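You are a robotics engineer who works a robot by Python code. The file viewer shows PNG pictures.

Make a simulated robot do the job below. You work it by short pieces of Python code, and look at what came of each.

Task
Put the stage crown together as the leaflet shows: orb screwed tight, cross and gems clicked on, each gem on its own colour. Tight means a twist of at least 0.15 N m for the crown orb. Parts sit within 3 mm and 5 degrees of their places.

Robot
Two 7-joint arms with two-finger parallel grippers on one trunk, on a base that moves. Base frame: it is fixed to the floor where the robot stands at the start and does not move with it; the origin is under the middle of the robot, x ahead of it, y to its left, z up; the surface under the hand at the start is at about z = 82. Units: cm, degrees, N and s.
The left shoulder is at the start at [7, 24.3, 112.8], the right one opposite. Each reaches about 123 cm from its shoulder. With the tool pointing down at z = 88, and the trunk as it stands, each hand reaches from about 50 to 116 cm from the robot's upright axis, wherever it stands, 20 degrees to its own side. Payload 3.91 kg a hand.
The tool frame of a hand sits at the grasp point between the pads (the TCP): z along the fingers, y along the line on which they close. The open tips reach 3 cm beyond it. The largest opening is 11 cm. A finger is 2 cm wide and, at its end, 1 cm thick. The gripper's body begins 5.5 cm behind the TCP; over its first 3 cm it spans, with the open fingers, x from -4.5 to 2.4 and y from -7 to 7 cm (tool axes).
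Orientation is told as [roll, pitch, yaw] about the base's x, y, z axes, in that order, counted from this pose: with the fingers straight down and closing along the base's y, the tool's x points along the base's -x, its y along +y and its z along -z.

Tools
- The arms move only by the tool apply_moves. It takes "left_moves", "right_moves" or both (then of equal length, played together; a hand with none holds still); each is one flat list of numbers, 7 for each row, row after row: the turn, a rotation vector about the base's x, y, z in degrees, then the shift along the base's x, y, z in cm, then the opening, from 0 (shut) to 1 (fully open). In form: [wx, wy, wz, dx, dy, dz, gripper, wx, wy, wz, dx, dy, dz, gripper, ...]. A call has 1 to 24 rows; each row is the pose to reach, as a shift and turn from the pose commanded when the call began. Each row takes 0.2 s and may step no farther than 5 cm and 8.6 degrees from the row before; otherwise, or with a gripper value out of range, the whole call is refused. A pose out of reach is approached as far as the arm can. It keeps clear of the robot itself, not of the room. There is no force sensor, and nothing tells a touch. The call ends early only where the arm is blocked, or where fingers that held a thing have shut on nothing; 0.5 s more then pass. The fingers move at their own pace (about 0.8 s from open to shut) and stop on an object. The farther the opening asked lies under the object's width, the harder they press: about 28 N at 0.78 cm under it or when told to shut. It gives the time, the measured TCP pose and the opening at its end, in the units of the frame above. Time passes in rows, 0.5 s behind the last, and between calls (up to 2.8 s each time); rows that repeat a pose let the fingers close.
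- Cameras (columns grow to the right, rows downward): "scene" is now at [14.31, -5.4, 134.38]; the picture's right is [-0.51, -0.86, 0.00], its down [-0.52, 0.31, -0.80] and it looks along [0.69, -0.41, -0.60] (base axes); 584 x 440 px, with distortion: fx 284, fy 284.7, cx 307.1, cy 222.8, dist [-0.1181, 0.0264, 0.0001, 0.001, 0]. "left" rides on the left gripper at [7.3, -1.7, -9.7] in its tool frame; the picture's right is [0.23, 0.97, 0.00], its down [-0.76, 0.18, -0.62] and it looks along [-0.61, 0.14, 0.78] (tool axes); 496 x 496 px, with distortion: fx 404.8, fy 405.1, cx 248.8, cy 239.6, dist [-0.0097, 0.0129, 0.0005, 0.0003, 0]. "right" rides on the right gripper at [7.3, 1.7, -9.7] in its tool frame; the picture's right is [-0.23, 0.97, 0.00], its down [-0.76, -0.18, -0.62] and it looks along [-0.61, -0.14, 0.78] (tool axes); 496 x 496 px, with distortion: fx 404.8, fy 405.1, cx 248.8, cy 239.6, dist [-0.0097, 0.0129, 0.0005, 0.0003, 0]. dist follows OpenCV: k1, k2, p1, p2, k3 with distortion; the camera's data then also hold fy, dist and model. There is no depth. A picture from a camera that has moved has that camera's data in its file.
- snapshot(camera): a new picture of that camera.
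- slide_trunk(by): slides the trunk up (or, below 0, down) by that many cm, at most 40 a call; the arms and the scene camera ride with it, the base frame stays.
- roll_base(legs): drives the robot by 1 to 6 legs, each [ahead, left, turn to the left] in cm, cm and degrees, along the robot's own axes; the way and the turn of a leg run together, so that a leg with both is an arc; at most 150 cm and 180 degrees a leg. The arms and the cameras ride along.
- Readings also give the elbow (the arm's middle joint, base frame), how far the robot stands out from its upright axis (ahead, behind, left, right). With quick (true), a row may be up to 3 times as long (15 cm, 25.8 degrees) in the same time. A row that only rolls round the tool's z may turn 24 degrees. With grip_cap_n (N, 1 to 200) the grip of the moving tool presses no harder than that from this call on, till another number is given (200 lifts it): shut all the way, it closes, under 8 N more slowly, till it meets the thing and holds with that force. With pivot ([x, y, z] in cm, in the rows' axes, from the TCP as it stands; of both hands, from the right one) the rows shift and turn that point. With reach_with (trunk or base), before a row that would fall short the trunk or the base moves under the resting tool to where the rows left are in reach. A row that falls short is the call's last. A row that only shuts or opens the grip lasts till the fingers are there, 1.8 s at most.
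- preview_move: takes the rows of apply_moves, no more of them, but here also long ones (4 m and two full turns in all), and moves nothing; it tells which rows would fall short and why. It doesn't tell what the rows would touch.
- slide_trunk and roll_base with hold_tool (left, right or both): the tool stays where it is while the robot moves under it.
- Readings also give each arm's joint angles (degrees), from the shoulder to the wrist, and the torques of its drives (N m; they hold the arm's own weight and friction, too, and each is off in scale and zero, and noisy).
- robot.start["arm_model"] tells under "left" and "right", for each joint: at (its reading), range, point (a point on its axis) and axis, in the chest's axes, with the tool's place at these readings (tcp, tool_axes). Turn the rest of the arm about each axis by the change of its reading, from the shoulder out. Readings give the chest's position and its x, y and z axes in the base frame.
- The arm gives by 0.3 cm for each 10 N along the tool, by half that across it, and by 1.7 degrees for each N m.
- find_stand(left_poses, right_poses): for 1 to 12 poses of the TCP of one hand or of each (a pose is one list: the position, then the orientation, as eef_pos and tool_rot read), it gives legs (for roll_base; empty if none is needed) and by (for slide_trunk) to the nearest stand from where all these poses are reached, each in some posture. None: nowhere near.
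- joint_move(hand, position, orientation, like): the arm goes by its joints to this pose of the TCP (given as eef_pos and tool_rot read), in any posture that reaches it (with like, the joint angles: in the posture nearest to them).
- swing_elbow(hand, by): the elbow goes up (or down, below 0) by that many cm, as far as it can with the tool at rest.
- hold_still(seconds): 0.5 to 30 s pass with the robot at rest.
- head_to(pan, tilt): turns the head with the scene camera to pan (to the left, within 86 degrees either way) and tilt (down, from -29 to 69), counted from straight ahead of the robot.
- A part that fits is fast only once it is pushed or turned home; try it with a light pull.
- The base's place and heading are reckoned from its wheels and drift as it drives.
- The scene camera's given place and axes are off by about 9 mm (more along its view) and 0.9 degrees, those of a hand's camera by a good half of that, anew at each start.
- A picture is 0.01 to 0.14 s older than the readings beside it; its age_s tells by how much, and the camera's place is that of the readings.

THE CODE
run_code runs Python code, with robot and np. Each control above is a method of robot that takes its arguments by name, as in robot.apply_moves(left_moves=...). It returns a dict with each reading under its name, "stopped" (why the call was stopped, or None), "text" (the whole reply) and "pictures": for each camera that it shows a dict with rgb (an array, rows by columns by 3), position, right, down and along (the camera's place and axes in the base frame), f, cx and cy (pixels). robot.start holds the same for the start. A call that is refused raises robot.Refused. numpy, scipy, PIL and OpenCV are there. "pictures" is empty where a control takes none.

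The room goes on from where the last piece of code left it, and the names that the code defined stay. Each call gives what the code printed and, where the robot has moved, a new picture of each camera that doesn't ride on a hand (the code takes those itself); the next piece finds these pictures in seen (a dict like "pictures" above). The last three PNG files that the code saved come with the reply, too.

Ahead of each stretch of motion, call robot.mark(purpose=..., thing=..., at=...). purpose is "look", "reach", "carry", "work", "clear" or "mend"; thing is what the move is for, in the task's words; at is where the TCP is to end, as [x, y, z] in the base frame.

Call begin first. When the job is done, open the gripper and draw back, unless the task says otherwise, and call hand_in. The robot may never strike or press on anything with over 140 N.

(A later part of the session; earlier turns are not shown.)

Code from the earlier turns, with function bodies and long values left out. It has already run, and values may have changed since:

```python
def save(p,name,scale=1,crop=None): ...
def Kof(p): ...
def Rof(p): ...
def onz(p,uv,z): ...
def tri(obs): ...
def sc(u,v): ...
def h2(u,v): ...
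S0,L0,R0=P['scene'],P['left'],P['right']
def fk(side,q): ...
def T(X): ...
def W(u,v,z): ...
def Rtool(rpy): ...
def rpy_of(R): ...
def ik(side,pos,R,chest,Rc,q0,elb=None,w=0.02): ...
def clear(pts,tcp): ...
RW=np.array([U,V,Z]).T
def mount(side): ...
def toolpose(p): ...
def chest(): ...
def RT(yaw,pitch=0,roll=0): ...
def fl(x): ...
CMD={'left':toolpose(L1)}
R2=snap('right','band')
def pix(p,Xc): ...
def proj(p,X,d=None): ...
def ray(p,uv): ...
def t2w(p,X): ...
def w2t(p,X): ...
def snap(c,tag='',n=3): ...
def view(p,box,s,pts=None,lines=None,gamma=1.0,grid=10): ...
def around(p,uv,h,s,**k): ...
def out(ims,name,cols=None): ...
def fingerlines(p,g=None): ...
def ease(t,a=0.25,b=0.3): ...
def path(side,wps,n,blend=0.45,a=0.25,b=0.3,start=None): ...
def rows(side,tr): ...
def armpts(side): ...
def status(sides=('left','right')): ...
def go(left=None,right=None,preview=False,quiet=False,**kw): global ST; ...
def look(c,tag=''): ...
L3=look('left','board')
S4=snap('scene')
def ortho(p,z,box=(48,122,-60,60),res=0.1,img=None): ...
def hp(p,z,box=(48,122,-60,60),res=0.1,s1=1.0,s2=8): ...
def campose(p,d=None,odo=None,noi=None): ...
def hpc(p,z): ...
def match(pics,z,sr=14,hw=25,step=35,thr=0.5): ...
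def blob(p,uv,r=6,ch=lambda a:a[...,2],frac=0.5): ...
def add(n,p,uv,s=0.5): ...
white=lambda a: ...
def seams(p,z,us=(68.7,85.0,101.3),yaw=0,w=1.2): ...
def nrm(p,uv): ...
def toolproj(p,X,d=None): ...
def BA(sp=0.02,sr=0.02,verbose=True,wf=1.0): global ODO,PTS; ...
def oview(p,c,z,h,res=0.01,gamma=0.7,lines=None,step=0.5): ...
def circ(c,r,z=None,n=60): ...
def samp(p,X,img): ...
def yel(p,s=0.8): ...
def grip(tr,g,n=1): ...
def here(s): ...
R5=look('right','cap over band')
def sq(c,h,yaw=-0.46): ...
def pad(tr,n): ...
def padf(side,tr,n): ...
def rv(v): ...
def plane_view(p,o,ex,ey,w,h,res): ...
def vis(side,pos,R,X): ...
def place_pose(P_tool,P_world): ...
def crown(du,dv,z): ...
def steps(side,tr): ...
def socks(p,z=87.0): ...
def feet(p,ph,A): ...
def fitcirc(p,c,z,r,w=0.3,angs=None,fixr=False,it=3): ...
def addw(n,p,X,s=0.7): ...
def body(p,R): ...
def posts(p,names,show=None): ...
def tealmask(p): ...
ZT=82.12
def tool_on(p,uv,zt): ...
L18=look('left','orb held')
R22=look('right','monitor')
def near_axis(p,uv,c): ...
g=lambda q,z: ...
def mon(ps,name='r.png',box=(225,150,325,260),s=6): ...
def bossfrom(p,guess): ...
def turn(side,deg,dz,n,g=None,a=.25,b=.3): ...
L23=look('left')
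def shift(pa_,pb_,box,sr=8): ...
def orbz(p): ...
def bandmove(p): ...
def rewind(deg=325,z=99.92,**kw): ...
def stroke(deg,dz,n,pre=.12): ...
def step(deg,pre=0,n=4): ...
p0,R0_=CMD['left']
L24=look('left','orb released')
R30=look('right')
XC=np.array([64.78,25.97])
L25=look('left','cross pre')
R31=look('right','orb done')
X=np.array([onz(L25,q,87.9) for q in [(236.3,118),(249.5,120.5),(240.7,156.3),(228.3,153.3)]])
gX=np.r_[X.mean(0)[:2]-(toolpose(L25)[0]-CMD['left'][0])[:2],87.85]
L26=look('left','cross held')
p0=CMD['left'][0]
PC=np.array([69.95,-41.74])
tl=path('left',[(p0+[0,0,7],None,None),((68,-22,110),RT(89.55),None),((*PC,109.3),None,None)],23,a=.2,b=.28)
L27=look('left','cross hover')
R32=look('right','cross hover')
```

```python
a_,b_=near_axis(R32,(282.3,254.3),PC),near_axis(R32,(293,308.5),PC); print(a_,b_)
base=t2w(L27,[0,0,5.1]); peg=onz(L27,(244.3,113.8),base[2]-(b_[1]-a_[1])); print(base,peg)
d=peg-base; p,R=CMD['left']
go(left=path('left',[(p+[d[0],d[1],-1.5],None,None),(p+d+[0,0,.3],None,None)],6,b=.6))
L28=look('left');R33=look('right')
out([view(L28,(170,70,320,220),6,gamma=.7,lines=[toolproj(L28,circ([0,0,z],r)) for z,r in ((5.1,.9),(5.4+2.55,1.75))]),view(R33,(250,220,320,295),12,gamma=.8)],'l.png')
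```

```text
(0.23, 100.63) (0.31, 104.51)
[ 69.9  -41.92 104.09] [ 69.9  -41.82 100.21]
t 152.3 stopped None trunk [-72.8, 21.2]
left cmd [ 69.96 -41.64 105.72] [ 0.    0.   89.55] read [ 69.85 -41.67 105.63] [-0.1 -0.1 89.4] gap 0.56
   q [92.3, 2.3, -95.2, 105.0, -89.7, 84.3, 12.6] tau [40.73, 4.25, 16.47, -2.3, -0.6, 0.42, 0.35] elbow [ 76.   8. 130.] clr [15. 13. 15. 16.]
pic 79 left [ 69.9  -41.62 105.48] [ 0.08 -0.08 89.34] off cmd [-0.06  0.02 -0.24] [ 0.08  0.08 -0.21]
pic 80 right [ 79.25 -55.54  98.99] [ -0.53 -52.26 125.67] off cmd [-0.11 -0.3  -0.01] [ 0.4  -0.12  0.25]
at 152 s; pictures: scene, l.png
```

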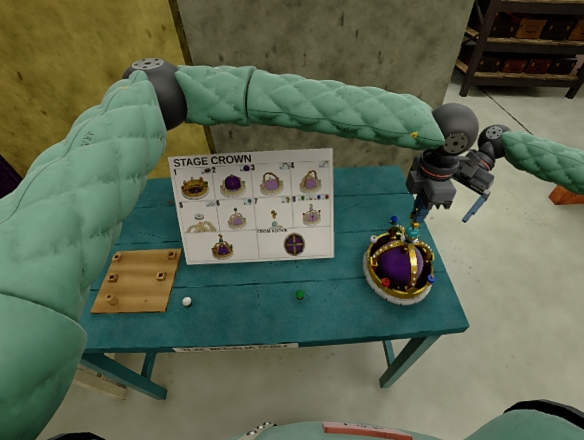

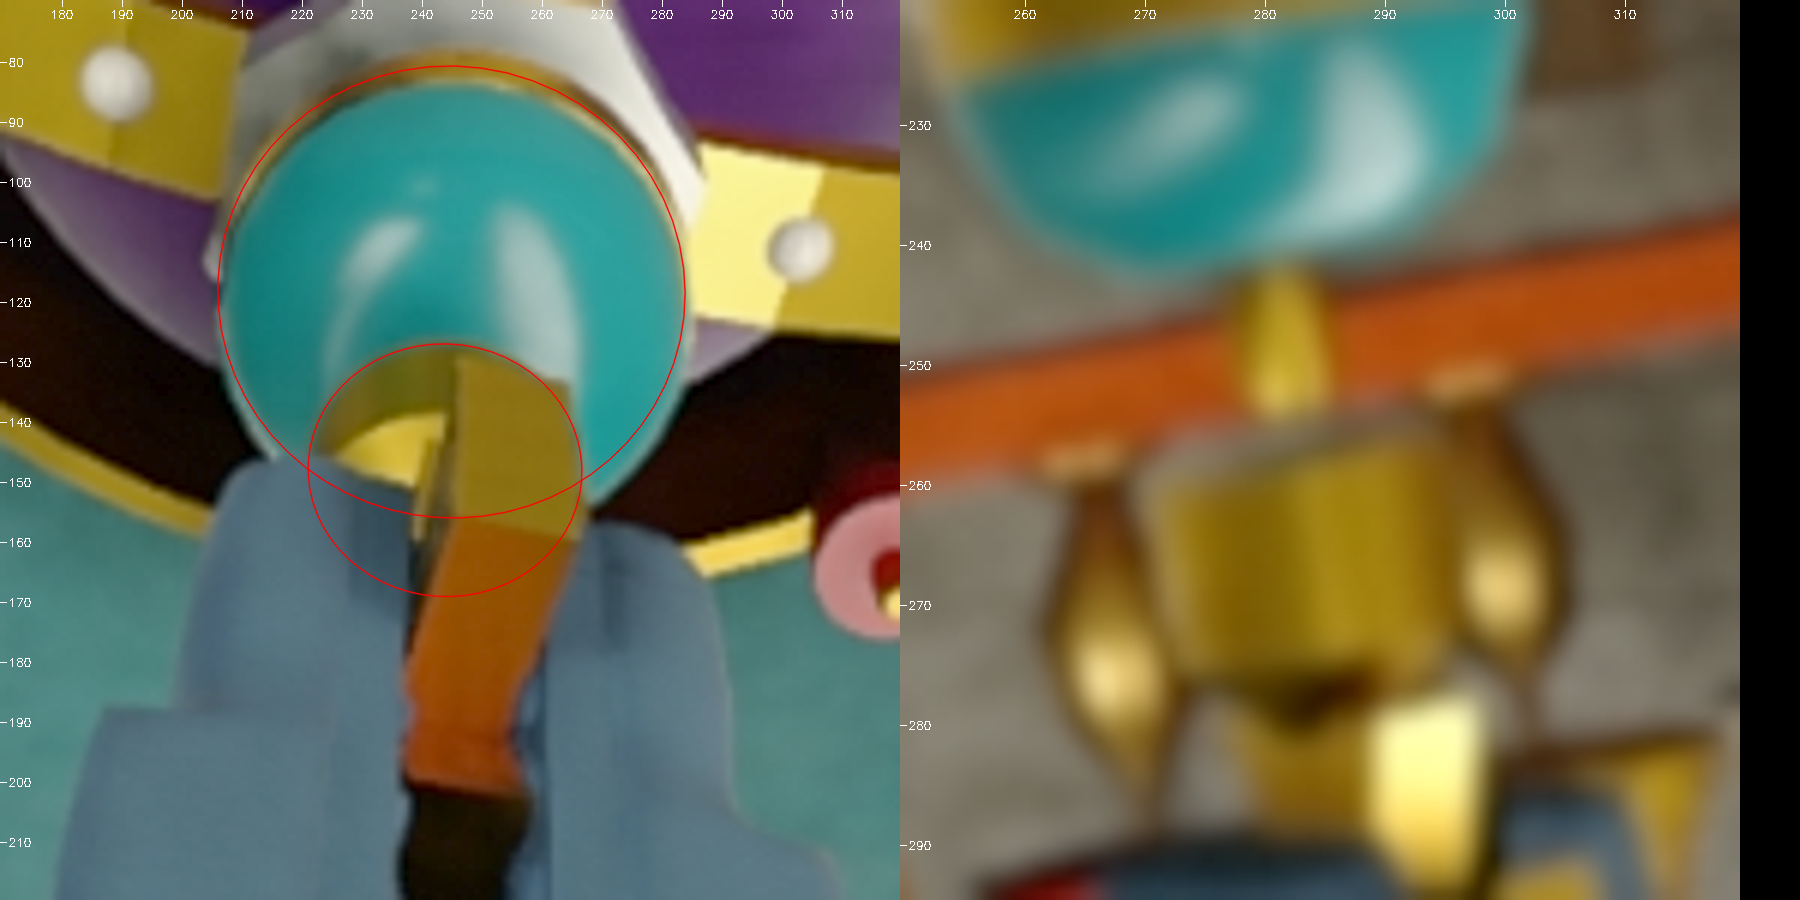

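```python
p,R=CMD['left']; pX=p+[0.01,-.05,-1.2]
robot.mark(purpose='work',thing='cross',at=fl(RW@pX))
go(left=[(p+[0.01,-.05,-z],R,0) for z in (.15,.4,.7,1.0,1.3,1.5,1.62)])
L29=look('left');R34=look('right')
out([view(L29,(170,70,320,220),6,gamma=.7,lines=[toolproj(L29,circ([0,0,z],r)) for z,r in ((5.1,.9),(5.1+1.68,1.75))]),view(R34,(250,220,320,295),12,gamma=.8)],'l.png')
```

```text
t 153.9 stopped None trunk [-72.8, 21.2]
left cmd [ 69.97 -41.69 104.1 ] [ 0.    0.   89.55] read [ 69.75 -41.73 104.7 ] [-0.2 -0.1 89.4] gap 0.56
   q [91.7, 2.3, -95.9, 104.9, -90.5, 83.8, 12.6] tau [36.5, 2.78, 11.92, -3.12, -0.55, 0.53, 0.18] elbow [ 76.   8. 130.] clr [14. 13. 15. 15.]
pic 81 left [ 69.98 -41.74 104.46] [-0.04 -0.04 89.4 ] off cmd [ 0.01 -0.05  0.36] [ 0.04 -0.04 -0.15]
pic 82 right [ 79.22 -55.51  99.03] [ -0.56 -52.23 125.7 ] off cmd [-0.15 -0.28  0.03] [ 0.39 -0.15  0.26]
at 154 s; pictures: scene, l.png
```

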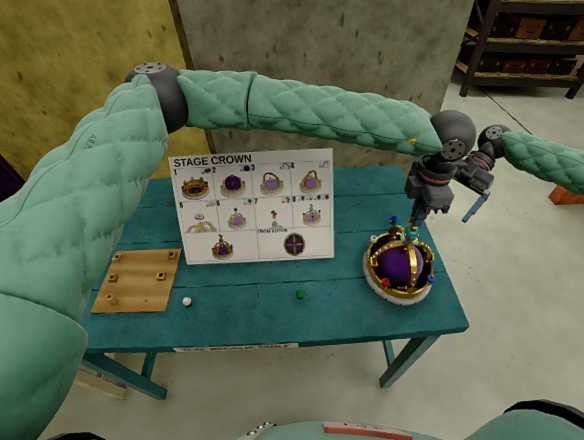

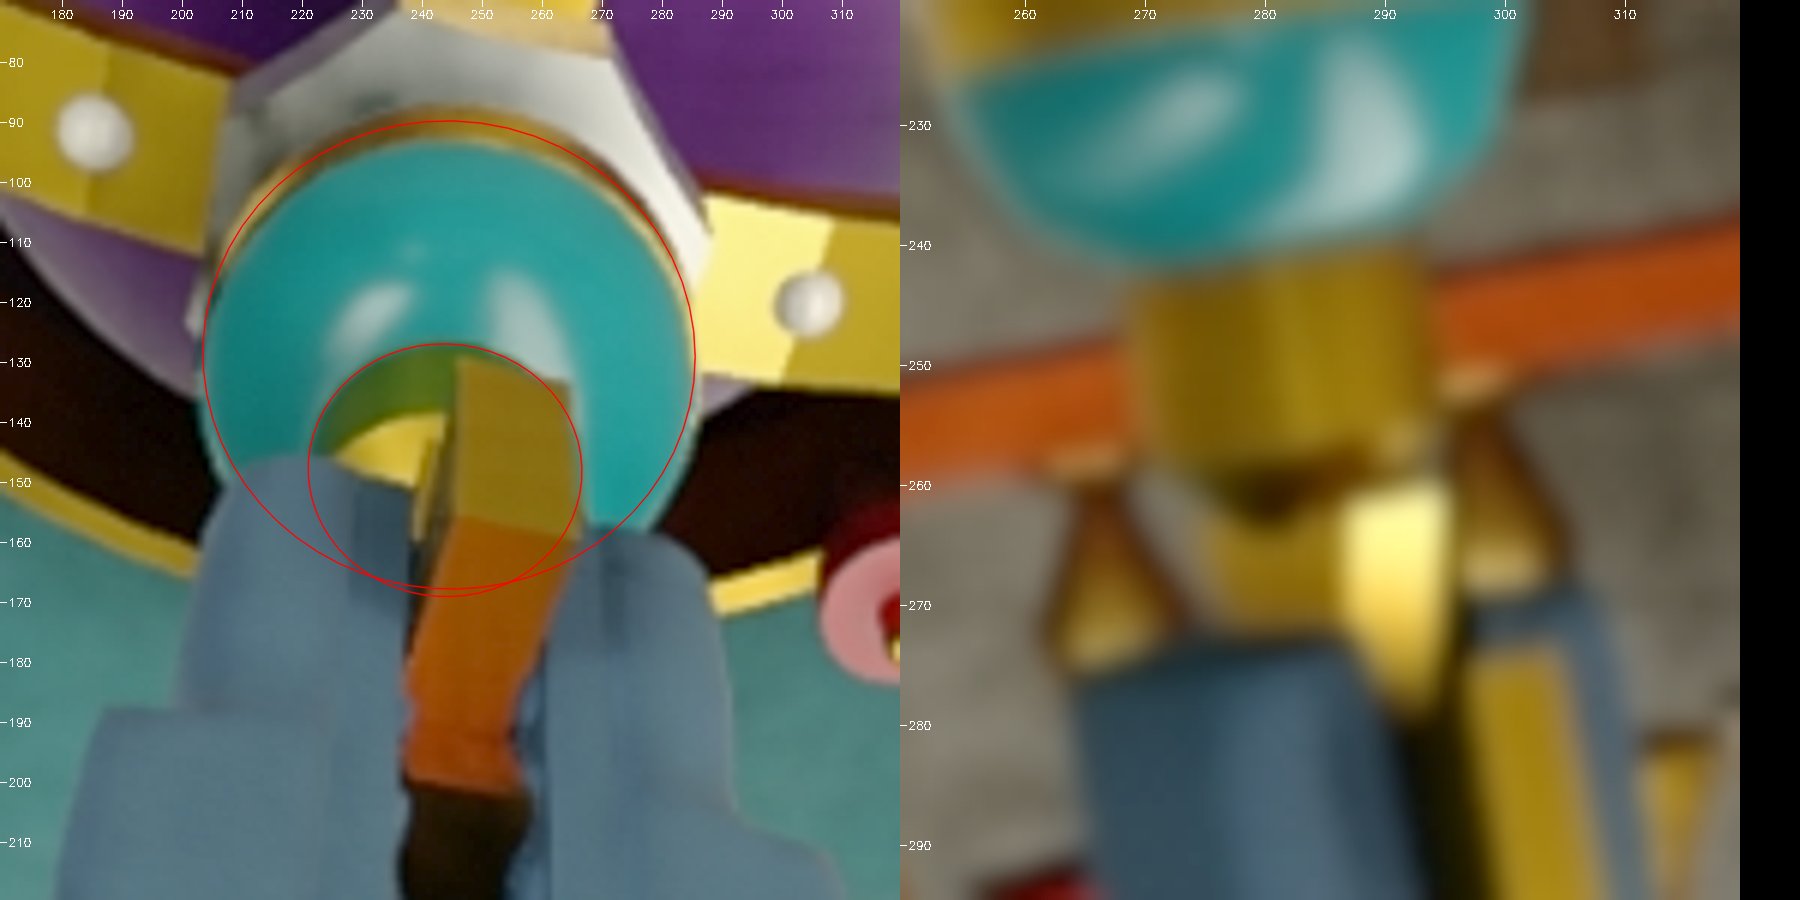

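```python
p,R=CMD['left']
go(left=[(p+[0,0,z],R,0) for z in (.3,.55,.7)])
L30=look('left');R35=look('right')
print('cross',shift(R34,R35,(268,245,300,280)),'orb',shift(R34,R35,(255,205,300,235)),'washer',shift(R34,R35,(240,176,300,194)),'archB',shift(R34,R35,(222,172,246,190)),'archA',shift(R34,R35,(280,135,305,165)),bandmove(R34),bandmove(R35))
mon([R34,R35],box=(225,150,325,295),s=7)
```

```text
t 154.8 stopped None trunk [-72.8, 21.2]
left cmd [ 69.97 -41.69 104.8 ] [ 0.    0.   89.55] read [ 69.98 -41.63 104.81] [ 0.  -0.1 89.4] gap 0.56
   q [91.8, 2.3, -95.7, 104.9, -90.2, 83.9, 12.5] tau [42.8, 4.4, 17.66, -2.73, -0.69, 0.51, 0.2] elbow [ 76.   8. 129.] clr [14. 13. 15. 15.]
pic 83 left [ 69.88 -41.57 104.64] [ 0.12 -0.02 89.46] off cmd [-0.09  0.12 -0.16] [ 0.02  0.12 -0.09]
pic 84 right [ 79.25 -55.54  99.01] [ -0.53 -52.25 125.66] off cmd [-0.11 -0.3   0.01] [ 0.39 -0.12  0.25]
cross [-0.5   2.5   0.95] orb [-0.25  2.38  1.  ] washer [-0.12  2.5   0.99] archB [-0.12  2.25  0.99] archA [0.  2.5 1. ] ('green', array([-0.38, -0.25,  1.  ]), 'blue', array([ 0.  , -0.12,  1.  ]), 'bg', array([0.  , 0.12, 1.  ])) ('green', array([0.38, 0.75, 1.  ]), 'blue', array([0.25, 0.5 , 1.  ]), 'bg', array([0.12, 1.  , 0.97]))
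at 155 s; pictures: scene, r.png
```

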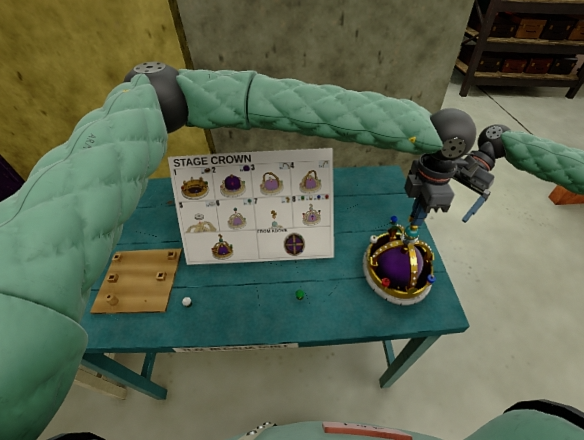

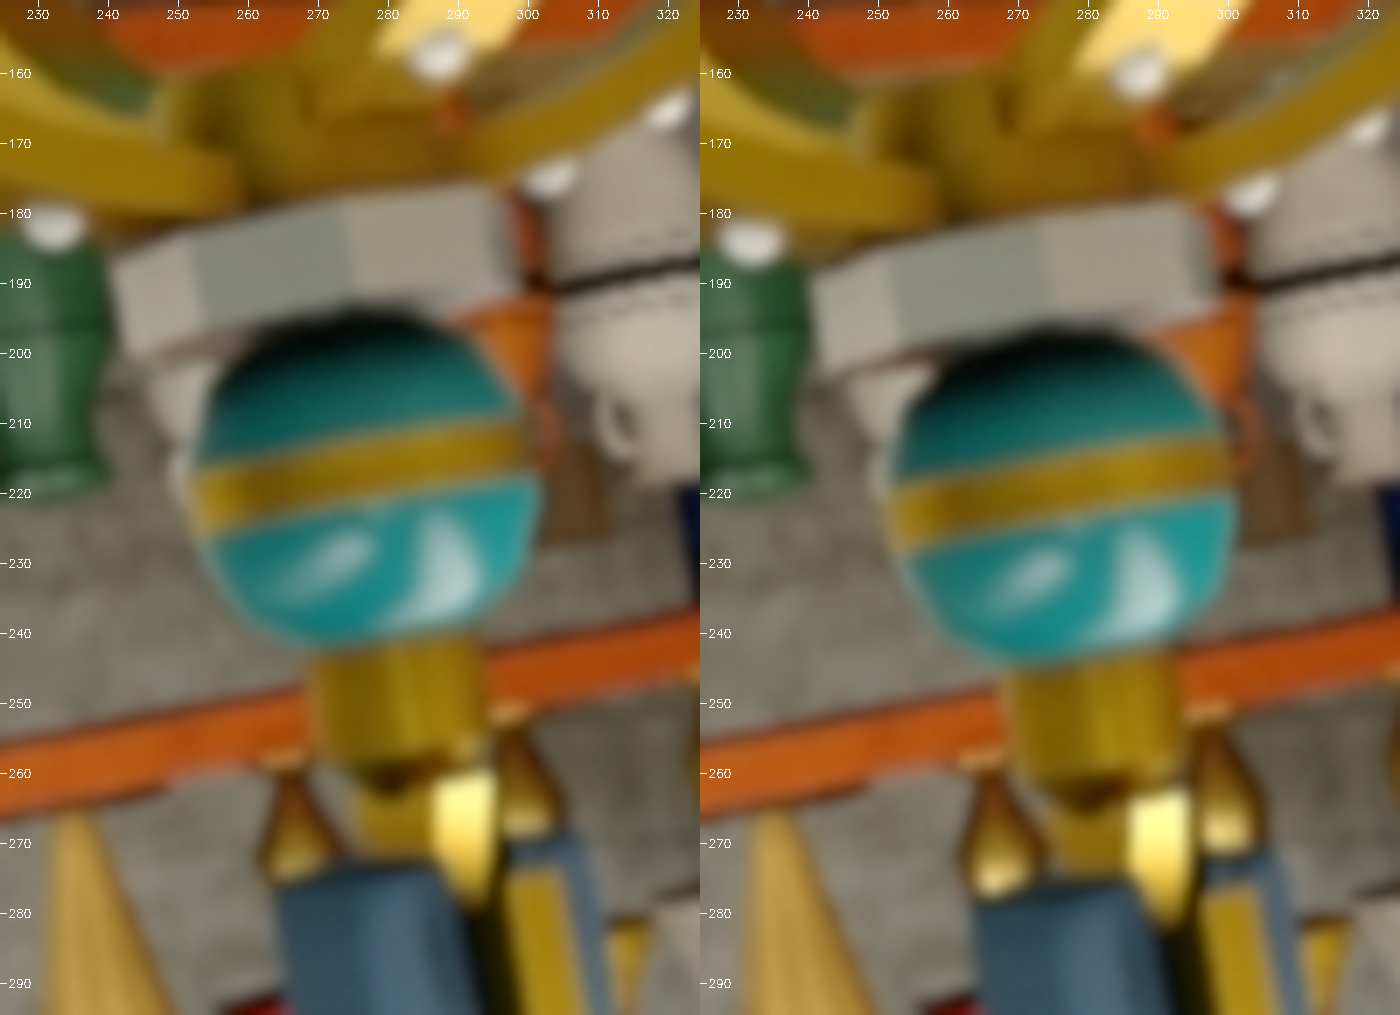

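```python
p,R=CMD['left']
robot.mark(purpose='clear',thing='cross',at=fl(RW@(p+[0,0,6])))
go(left=[(p-[0,0,.25],R,0),(p-[0,0,.38],R,0),(p-[0,0,.38],R,4.0)])
R36=look('right'); L31=look('left')
print('cross',shift(R34,R36,(268,240,295,262)),'orb',shift(R34,R36,(255,205,300,235)),'archB',shift(R34,R36,(222,172,246,190)),bandmove(R36))
def boxl(x0,x1,y0,y1,z0,z1):
    return [np.array([[x0,y0,z],[x1,y0,z],[x1,y1,z],[x0,y1,z],[x0,y0,z]]) for z in(z0,z1)]+[np.array([[x,y,z0],[x,y,z1]]) for x in(x0,x1) for y in(y0,y1)]
hand=lambda s:boxl(-4.5,2.4,-6,6,-5.5,-12)+boxl(6,11,s*-4,s*0,-9,-13.5)+[np.array([[0,0,2.7],[0,0,-19]])]
out([view(S4,(20,90,160,250),6,lines=[proj(S4,t2w(L3,l)) for l in hand(1)],gamma=.7),view(R22,(95,195,185,325),8,lines=[proj(R22,t2w(L18,l)) for l in hand(1)],gamma=.7)],'s.png')
out([around(R5,(251,282),25,10,gamma=.7),around(L23,(429,304),25,10,gamma=.7),around(R22,(194,132),18,14,gamma=.7),around(R22,(150,179),14,18,gamma=.7),around(R2,(285,278),18,14,gamma=.7),around(R0,(460,47),25,10,gamma=.7)],'o.png',3)
```

```text
t 155.8 stopped None trunk [-72.8, 21.2]
left cmd [ 69.97 -41.69 104.42] [ 0.    0.   89.55] read [ 69.91 -41.71 104.48] [ 0.1  0.  89.5] gap 3.98
   q [91.7, 2.2, -95.8, 104.8, -90.3, 83.9, 12.5] tau [39.19, 3.89, 16.1, -2.15, -0.45, 0.57, 0.16] elbow [ 76.   8. 130.] clr [14. 13. 15. 15.]
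pic 85 right [ 79.26 -55.54  98.98] [ -0.51 -52.26 125.65] off cmd [-0.1  -0.3  -0.02] [ 0.39 -0.11  0.25]
pic 86 left [ 69.97 -41.64 104.4 ] [ 0.2  -0.14 89.48] off cmd [-0.    0.05 -0.02] [ 0.14  0.2  -0.07]
cross [-0.5   0.5   0.92] orb [0.25 0.38 1.  ] archB [0.12 0.38 0.99] ('green', array([0.12, 0.75, 1.  ]), 'blue', array([0.12, 0.5 , 1.  ]), 'bg', array([0.  , 0.25, 1.  ]))
at 156 s; pictures: scene, s.png, o.png
```

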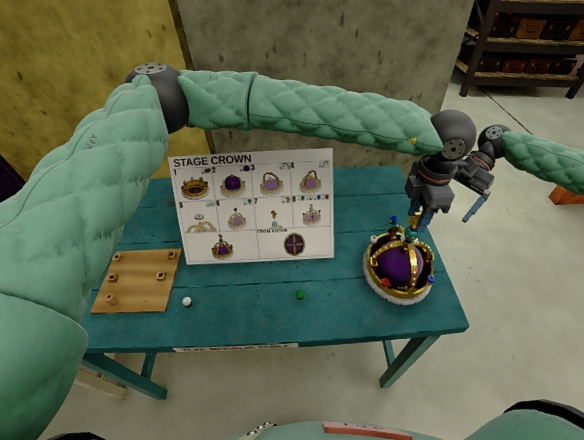

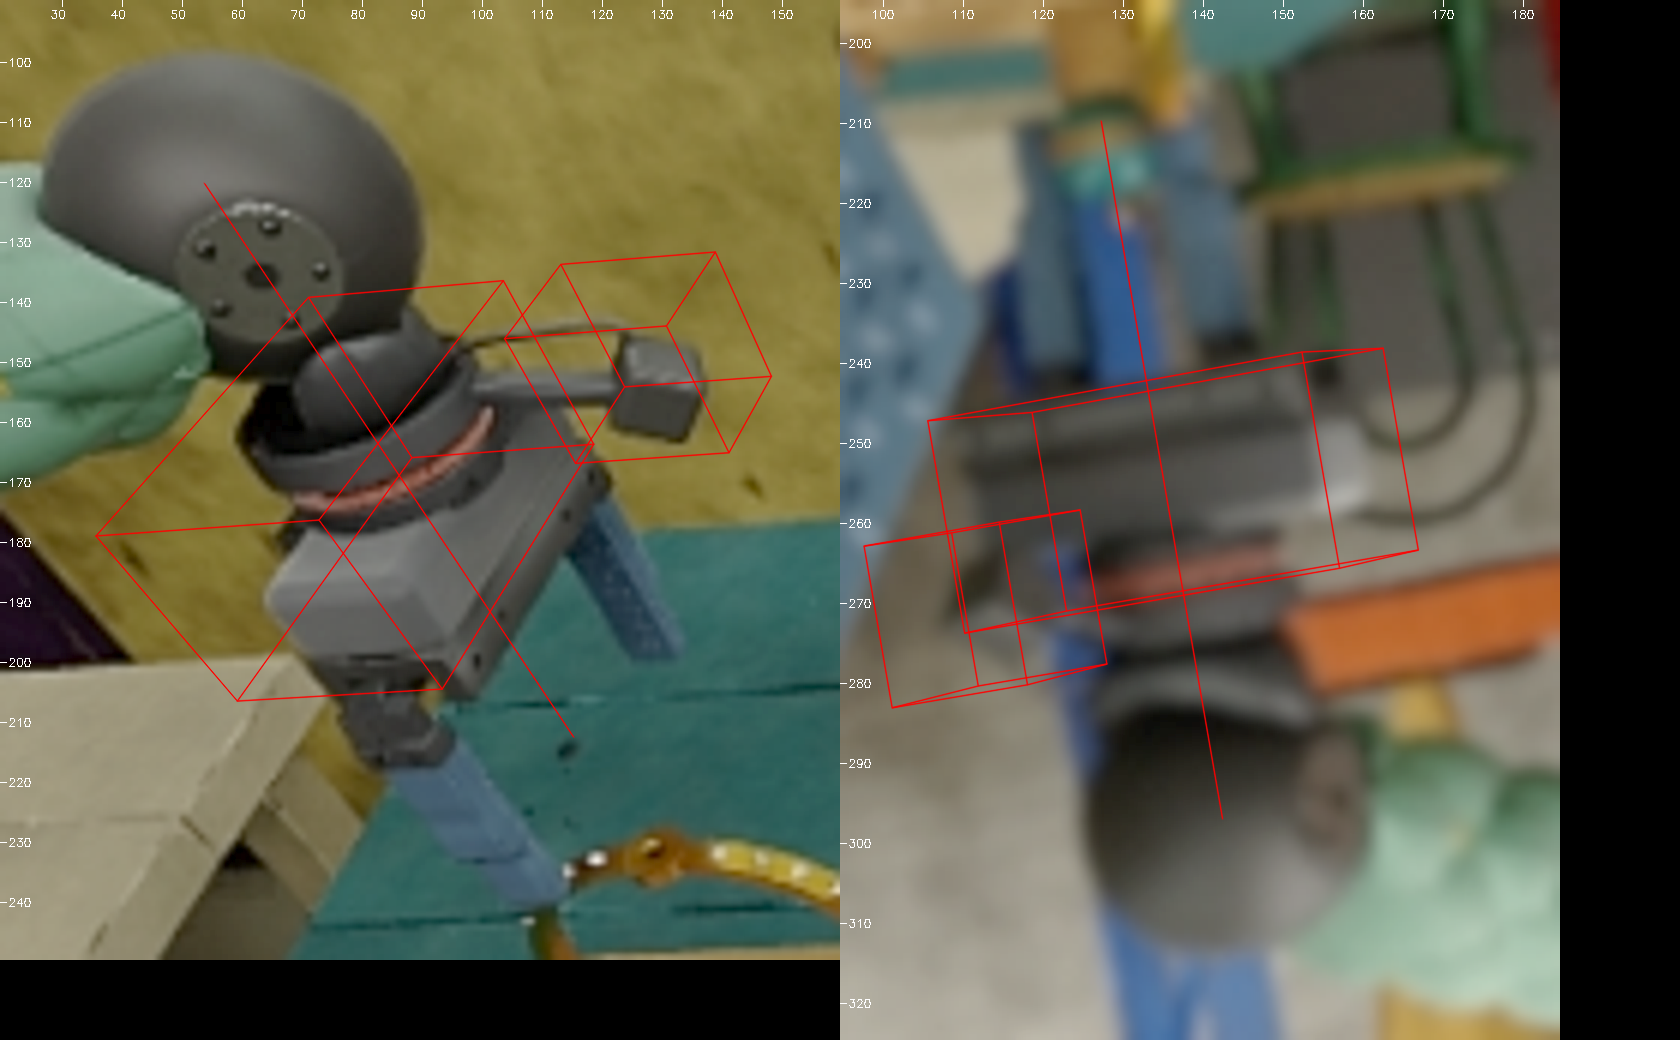

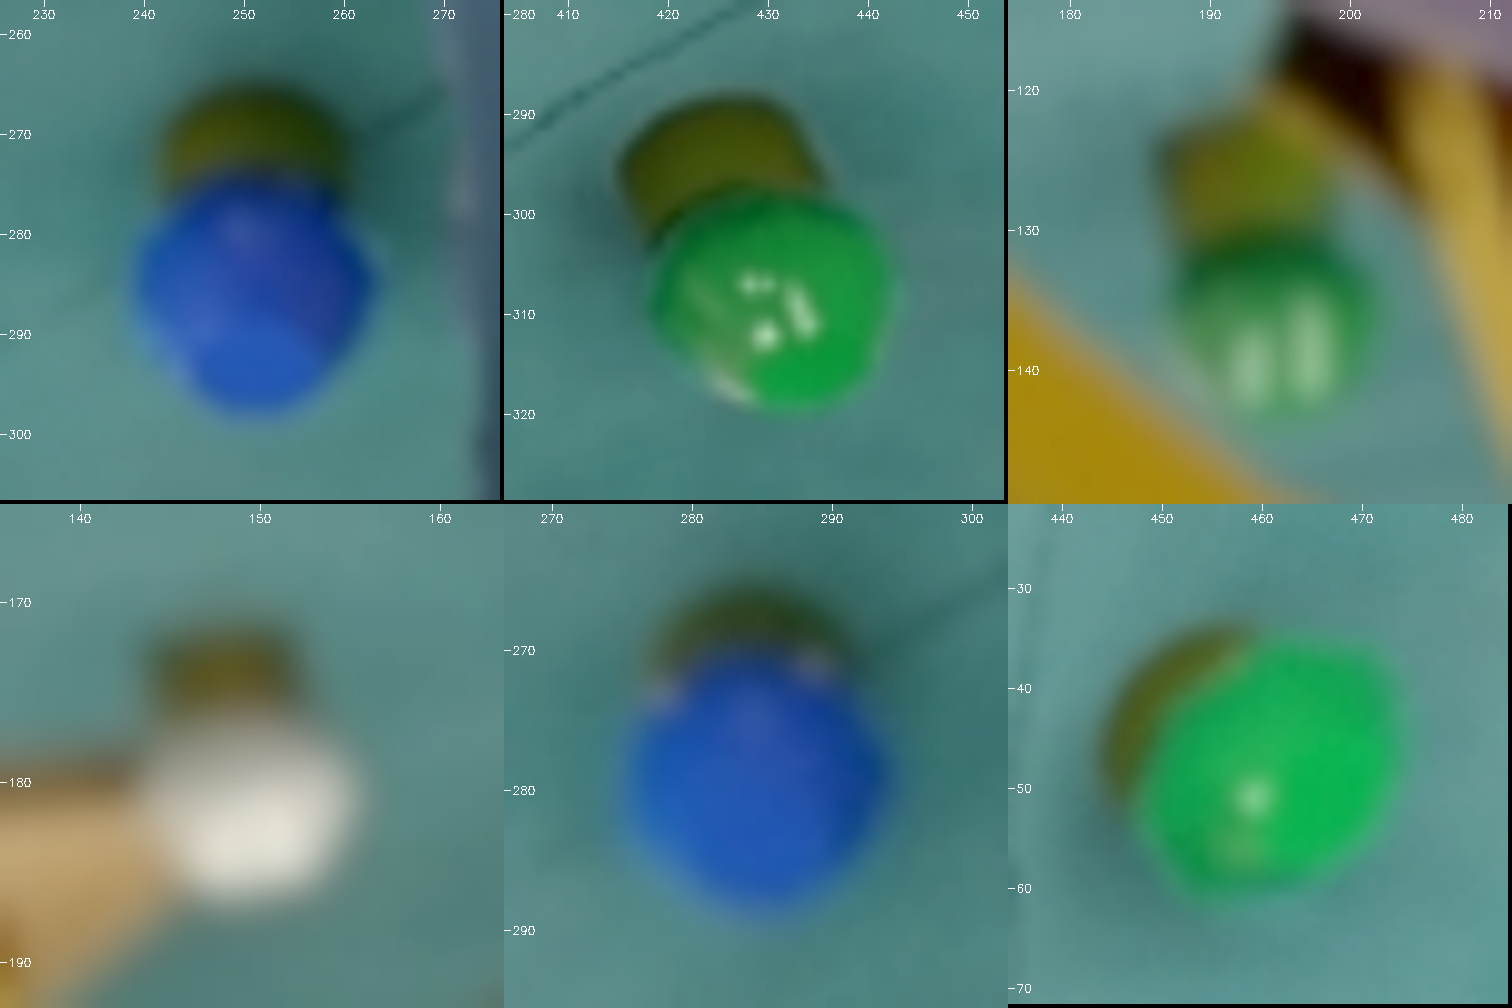

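```python
GG=tri([(L23,(430.5,308.5)),(R0,(461,48.5)),(R22,(194.7,136))]); GB=tri([(R5,(251,285)),(R2,(284.7,279)),(R0,(111.5,209))]); print(GG,GB); GG,GB=GG[0],GB[0]
dsc=proj(S4,GG)[0]-blob(S4,proj(S4,GG)[0],6,lambda a:a[...,1]-a[...,2]); q=blob(S4,(189,300),6,white); print(dsc,q)
GWh=tri([(R22,(150.2,181)),(S4,q+dsc)]); print(GWh); GWh=GWh[0]
p0=CMD['left'][0]
robot.mark(purpose='reach',thing='green gem',at=fl(W(GG[0],GG[1],85.6)))
tl=path('left',[(p0+[0,0,6.5],None,None),((65,-22,108),RT(105),None),((GG[0]+.3,GG[1]-1,94),RT(115),5)],16); print(steps('left',tl))
tr=padf('right',path('right',[((GB[0],GB[1]-1,94),RT(90),5)],14),16); print(steps('right',tr))
go(tl,tr)
L32=look('left','green pre');R37=look('right','blue pre')
out([around(L32,proj(L32,GG)[0],40,10,gamma=.7,pts=proj(L32,GG)),around(R37,proj(R37,GB)[0],40,10,gamma=.7,pts=proj(R37,GB))],'l.png')
out([oview(L32,GG,84.2,2,.005),oview(R37,GB,84.2,2,.005)],'o.png')
```

```text
(array([ 64.1 , -14.72,  83.87]), [0.24, 0.05, 0.19]) (array([ 86.91, -45.44,  84.29]), [0.0, 0.0, 0.0])
[-2.83 -2.51] [187.81 299.34]
(array([63.5 , 13.95, 83.83]), [0.03, 0.03])
(np.float64(3.4525683890212364), np.float64(3.0293239426261422))
(np.float64(1.2430248312674477), np.float64(6.107764610072449))
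t 160.4 stopped None trunk [-72.8, 21.2]
left cmd [ 64.4  -15.72  94.  ] [  0.   0. 115.] read [ 64.36 -15.87  94.17] [  0.1  -0.1 114.9] gap 5.11
   q [85.5, 29.1, -104.9, 130.1, -104.6, 79.6, 38.2] tau [36.04, 3.22, 13.46, 1.16, -0.61, 0.55, 0.24] elbow [ 71.  33. 124.] clr [18. 10. 12. 10.]
right cmd [ 86.91 -46.44  94.  ] [ 0.  0. 90.] read [ 86.93 -46.31  93.92] [-0.  -0.2 90.1] gap 4.98
   q [75.9, 58.1, -88.3, 109.4, 79.1, -82.4, -38.7] tau [38.22, 2.47, 16.39, 5.03, -0.42, -0.06, -0.25] elbow [ 52. -82. 121.] clr [55. 45. 16. 14.]
pic 87 left [ 64.49 -15.85  94.07] [  0.09  -0.16 114.75] off cmd [ 0.09 -0.14  0.07] [ 0.11  0.15 -0.25]
pic 88 right [ 86.83 -46.44  94.06] [ 0.06 -0.28 90.05] off cmd [-0.07  0.01  0.06] [0.28 0.07 0.05]
at 160 s; pictures: scene, l.png, o.png
```

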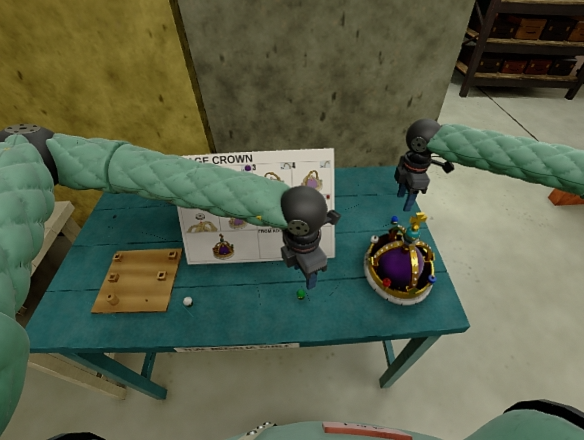

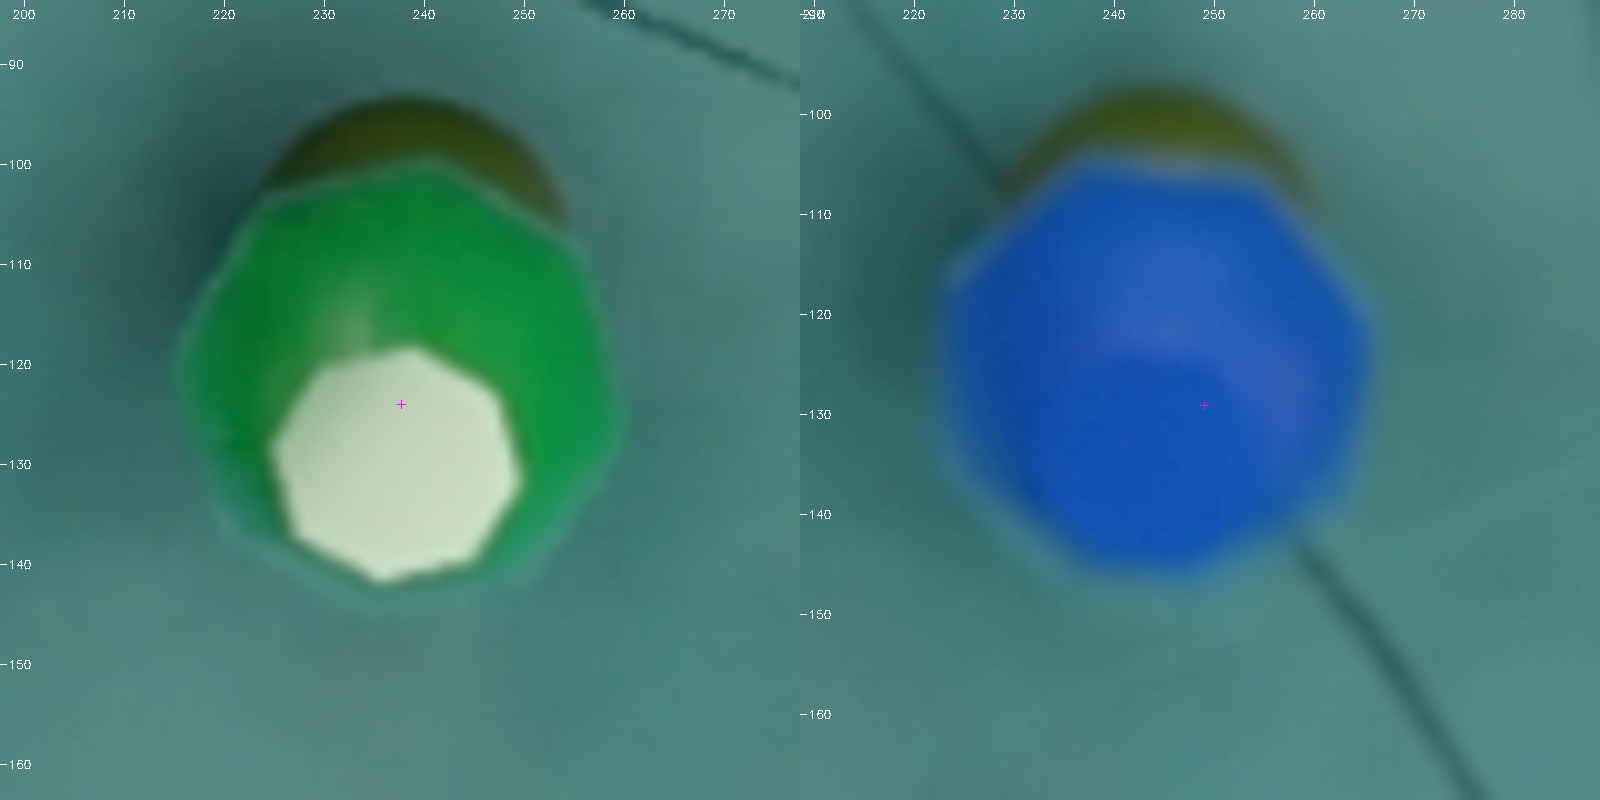

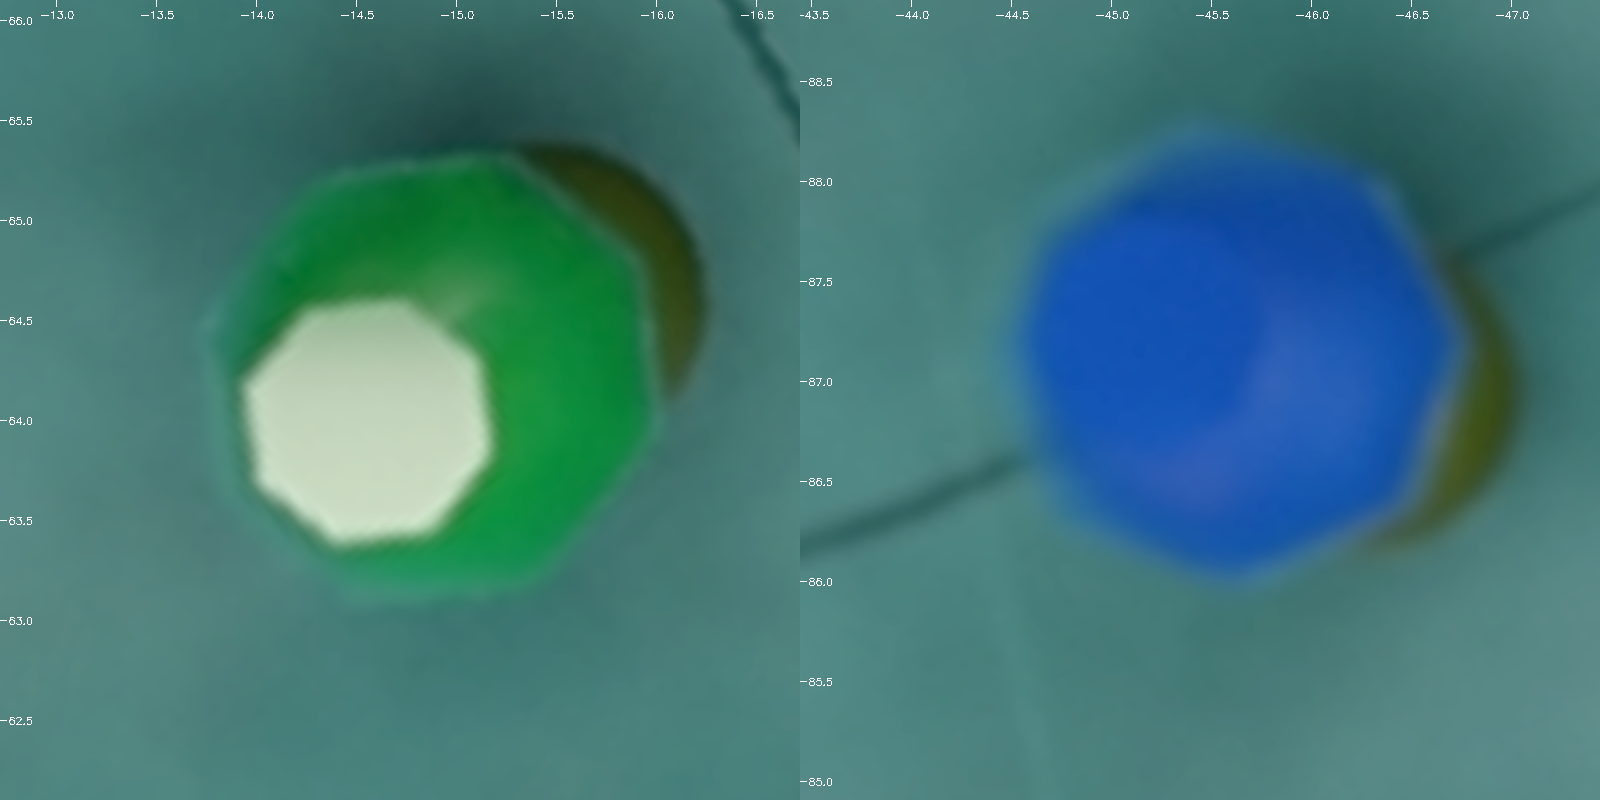

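```python
def collar(p,c,z,r=.9,fixr=True,w=.3,half=45):
    t=campose(p)[0]; a0=np.degrees(np.arctan2(t[1]-c[1],t[0]-c[0])); return fitcirc(p,c,z,r,w,a0+np.arange(-half,half+1,3),fixr)
def octa(c,R,yaw,z): a=np.radians(yaw+22.5+45*np.arange(9)); return np.c_[c[0]+R*np.cos(a),c[1]+R*np.sin(a),0*a+z]
for p,g_,top in ((L32,(64.25,-14.88),(64.0,-14.56)),(R37,(87.12,-45.6),(87.22,-45.17))):
    print(collar(p,g_,ZT,fixr=False),collar(p,g_,ZT))
    for z in (84.0,84.2): print(' girdle',onz(p,proj(p,[*g_,84.2])[0],z))
    for z in (85.0,85.3): print(' top',onz(p,proj(p,[*top,84.2])[0],z))
def gemlines(p,c,yaw,z0): return [proj(p,l) for l in (circ(c,.9,z0),circ(c,.9,z0+1.15),octa(c,1.18,yaw,z0+1.95),octa(c,.62,yaw,z0+3.0))]
cg,cb=(64.22,-14.83),(87.13,-45.55)
out([around(p,proj(p,[*c,84])[0],h,240//h,gamma=.7,lines=gemlines(p,c,y,ZT)) for p,c,y,h in ((L32,cg,6,40),(L23,cg,6,24),(R22,cg,6,20),(R37,cb,29,40),(R5,cb,29,24),(R2,cb,29,20))],'o.png',3)
```

```text
(array([ 64.15, -14.78,  82.12]), np.float64(0.8856852177625146), np.float64(1.0)) (array([ 64.14, -14.77,  82.12]), np.float64(0.9), np.float64(1.0))
 girdle [ 64.2  -14.81  84.  ]
 girdle [ 64.25 -14.88  84.2 ]
 top [ 64.19 -14.85  85.  ]
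 top [ 64.26 -14.96  85.3 ]
(array([ 87.17, -45.39,  82.12]), np.float64(0.9238554438410637), np.float64(0.96875)) (array([ 87.16, -45.42,  82.12]), np.float64(0.9), np.float64(0.96875))
 girdle [ 87.14 -45.52  84.  ]
 girdle [ 87.12 -45.6   84.2 ]
 top [ 87.13 -45.52  85.  ]
 top [ 87.09 -45.65  85.3 ]
at 160 s; pictures: o.png
```

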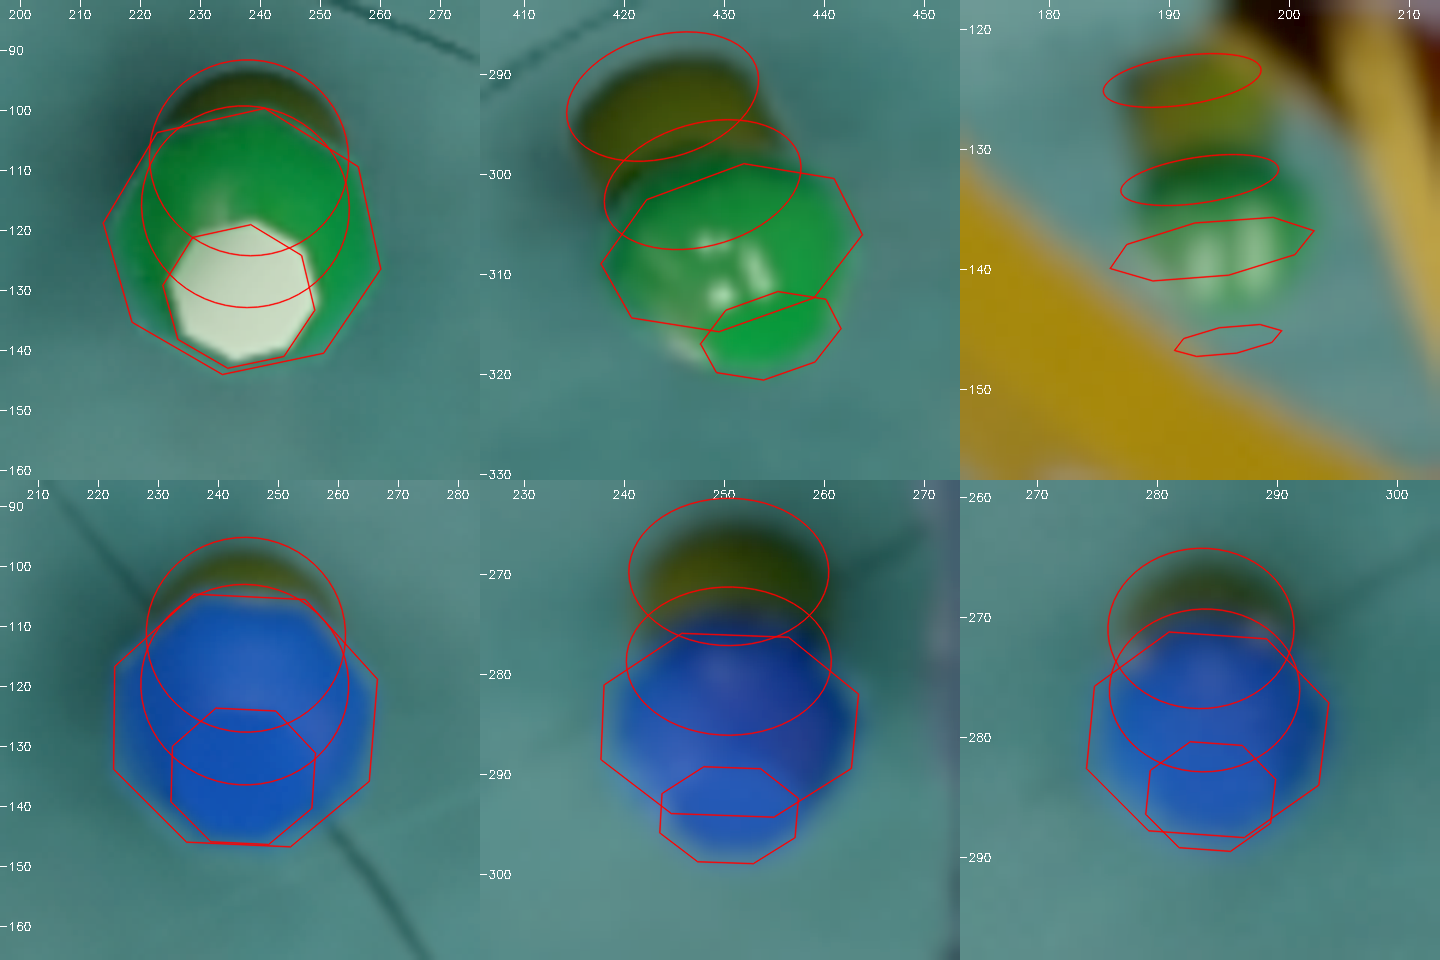

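```python
gG=np.array([64.13,-14.73,85.6]); gBl=np.array([87.18,-45.49,85.6])
tl=grip(path('left',[(gG+[0,0,3.2],RT(141),4.5),(gG,None,4.2)],10,b=.55),0)
tr=grip(path('right',[(gBl+[0,0,3.2],RT(74),4.5),(gBl,None,4.2)],10,b=.55),0); print(steps('left',tl))
go(tl,tr)
L33=look('left','green held');R38=look('right','blue held')
def heldlines(p,c=(0,0),zb=3.4): return [toolproj(p,l) for l in (circ(c,.88,zb),octa(c,1.15,0,zb-1.75),octa(c,.6,0,zb-2.72))]
out([view(p,(195,135,295,245),8,gamma=.7,lines=heldlines(p)) for p in (L33,R38)],'l.png')
```

```text
(np.float64(1.3044341500761543), np.float64(5.341888172903516))
t 163.4 stopped None trunk [-72.8, 21.2]
left cmd [ 64.13 -14.73  85.6 ] [  0.   0. 141.] read [ 64.01 -14.73  85.92] [  0.   -0.3 140.8] gap 2.01
   q [77.7, 30.0, -107.3, 127.1, -113.4, 78.5, 62.4] tau [34.42, 4.22, 12.04, 3.19, -0.5, 0.52, 0.25] elbow [ 70.  34. 117.] clr [16.  8. 10.  7.]
right cmd [ 87.18 -45.49  85.6 ] [ 0.  0. 74.] read [ 87.21 -45.34  85.5 ] [ 0.3 -0.1 73.9] gap 2.03
   q [70.6, 55.5, -90.2, 105.7, 74.6, -77.3, -22.4] tau [38.16, 4.85, 16.66, 6.79, -0.49, -0.18, -0.23] elbow [ 54. -81. 117.] clr [53. 42. 14. 13.]
pic 89 left [ 64.1  -14.65  85.67] [ -0.04  -0.33 140.67] off cmd [-0.03  0.08  0.07] [ 0.24  0.24 -0.33]
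pic 90 right [ 87.05 -45.38  85.48] [ 0.34 -0.19 73.9 ] off cmd [-0.13  0.11 -0.12] [ 0.28  0.28 -0.1 ]
at 163 s; pictures: scene, l.png
```

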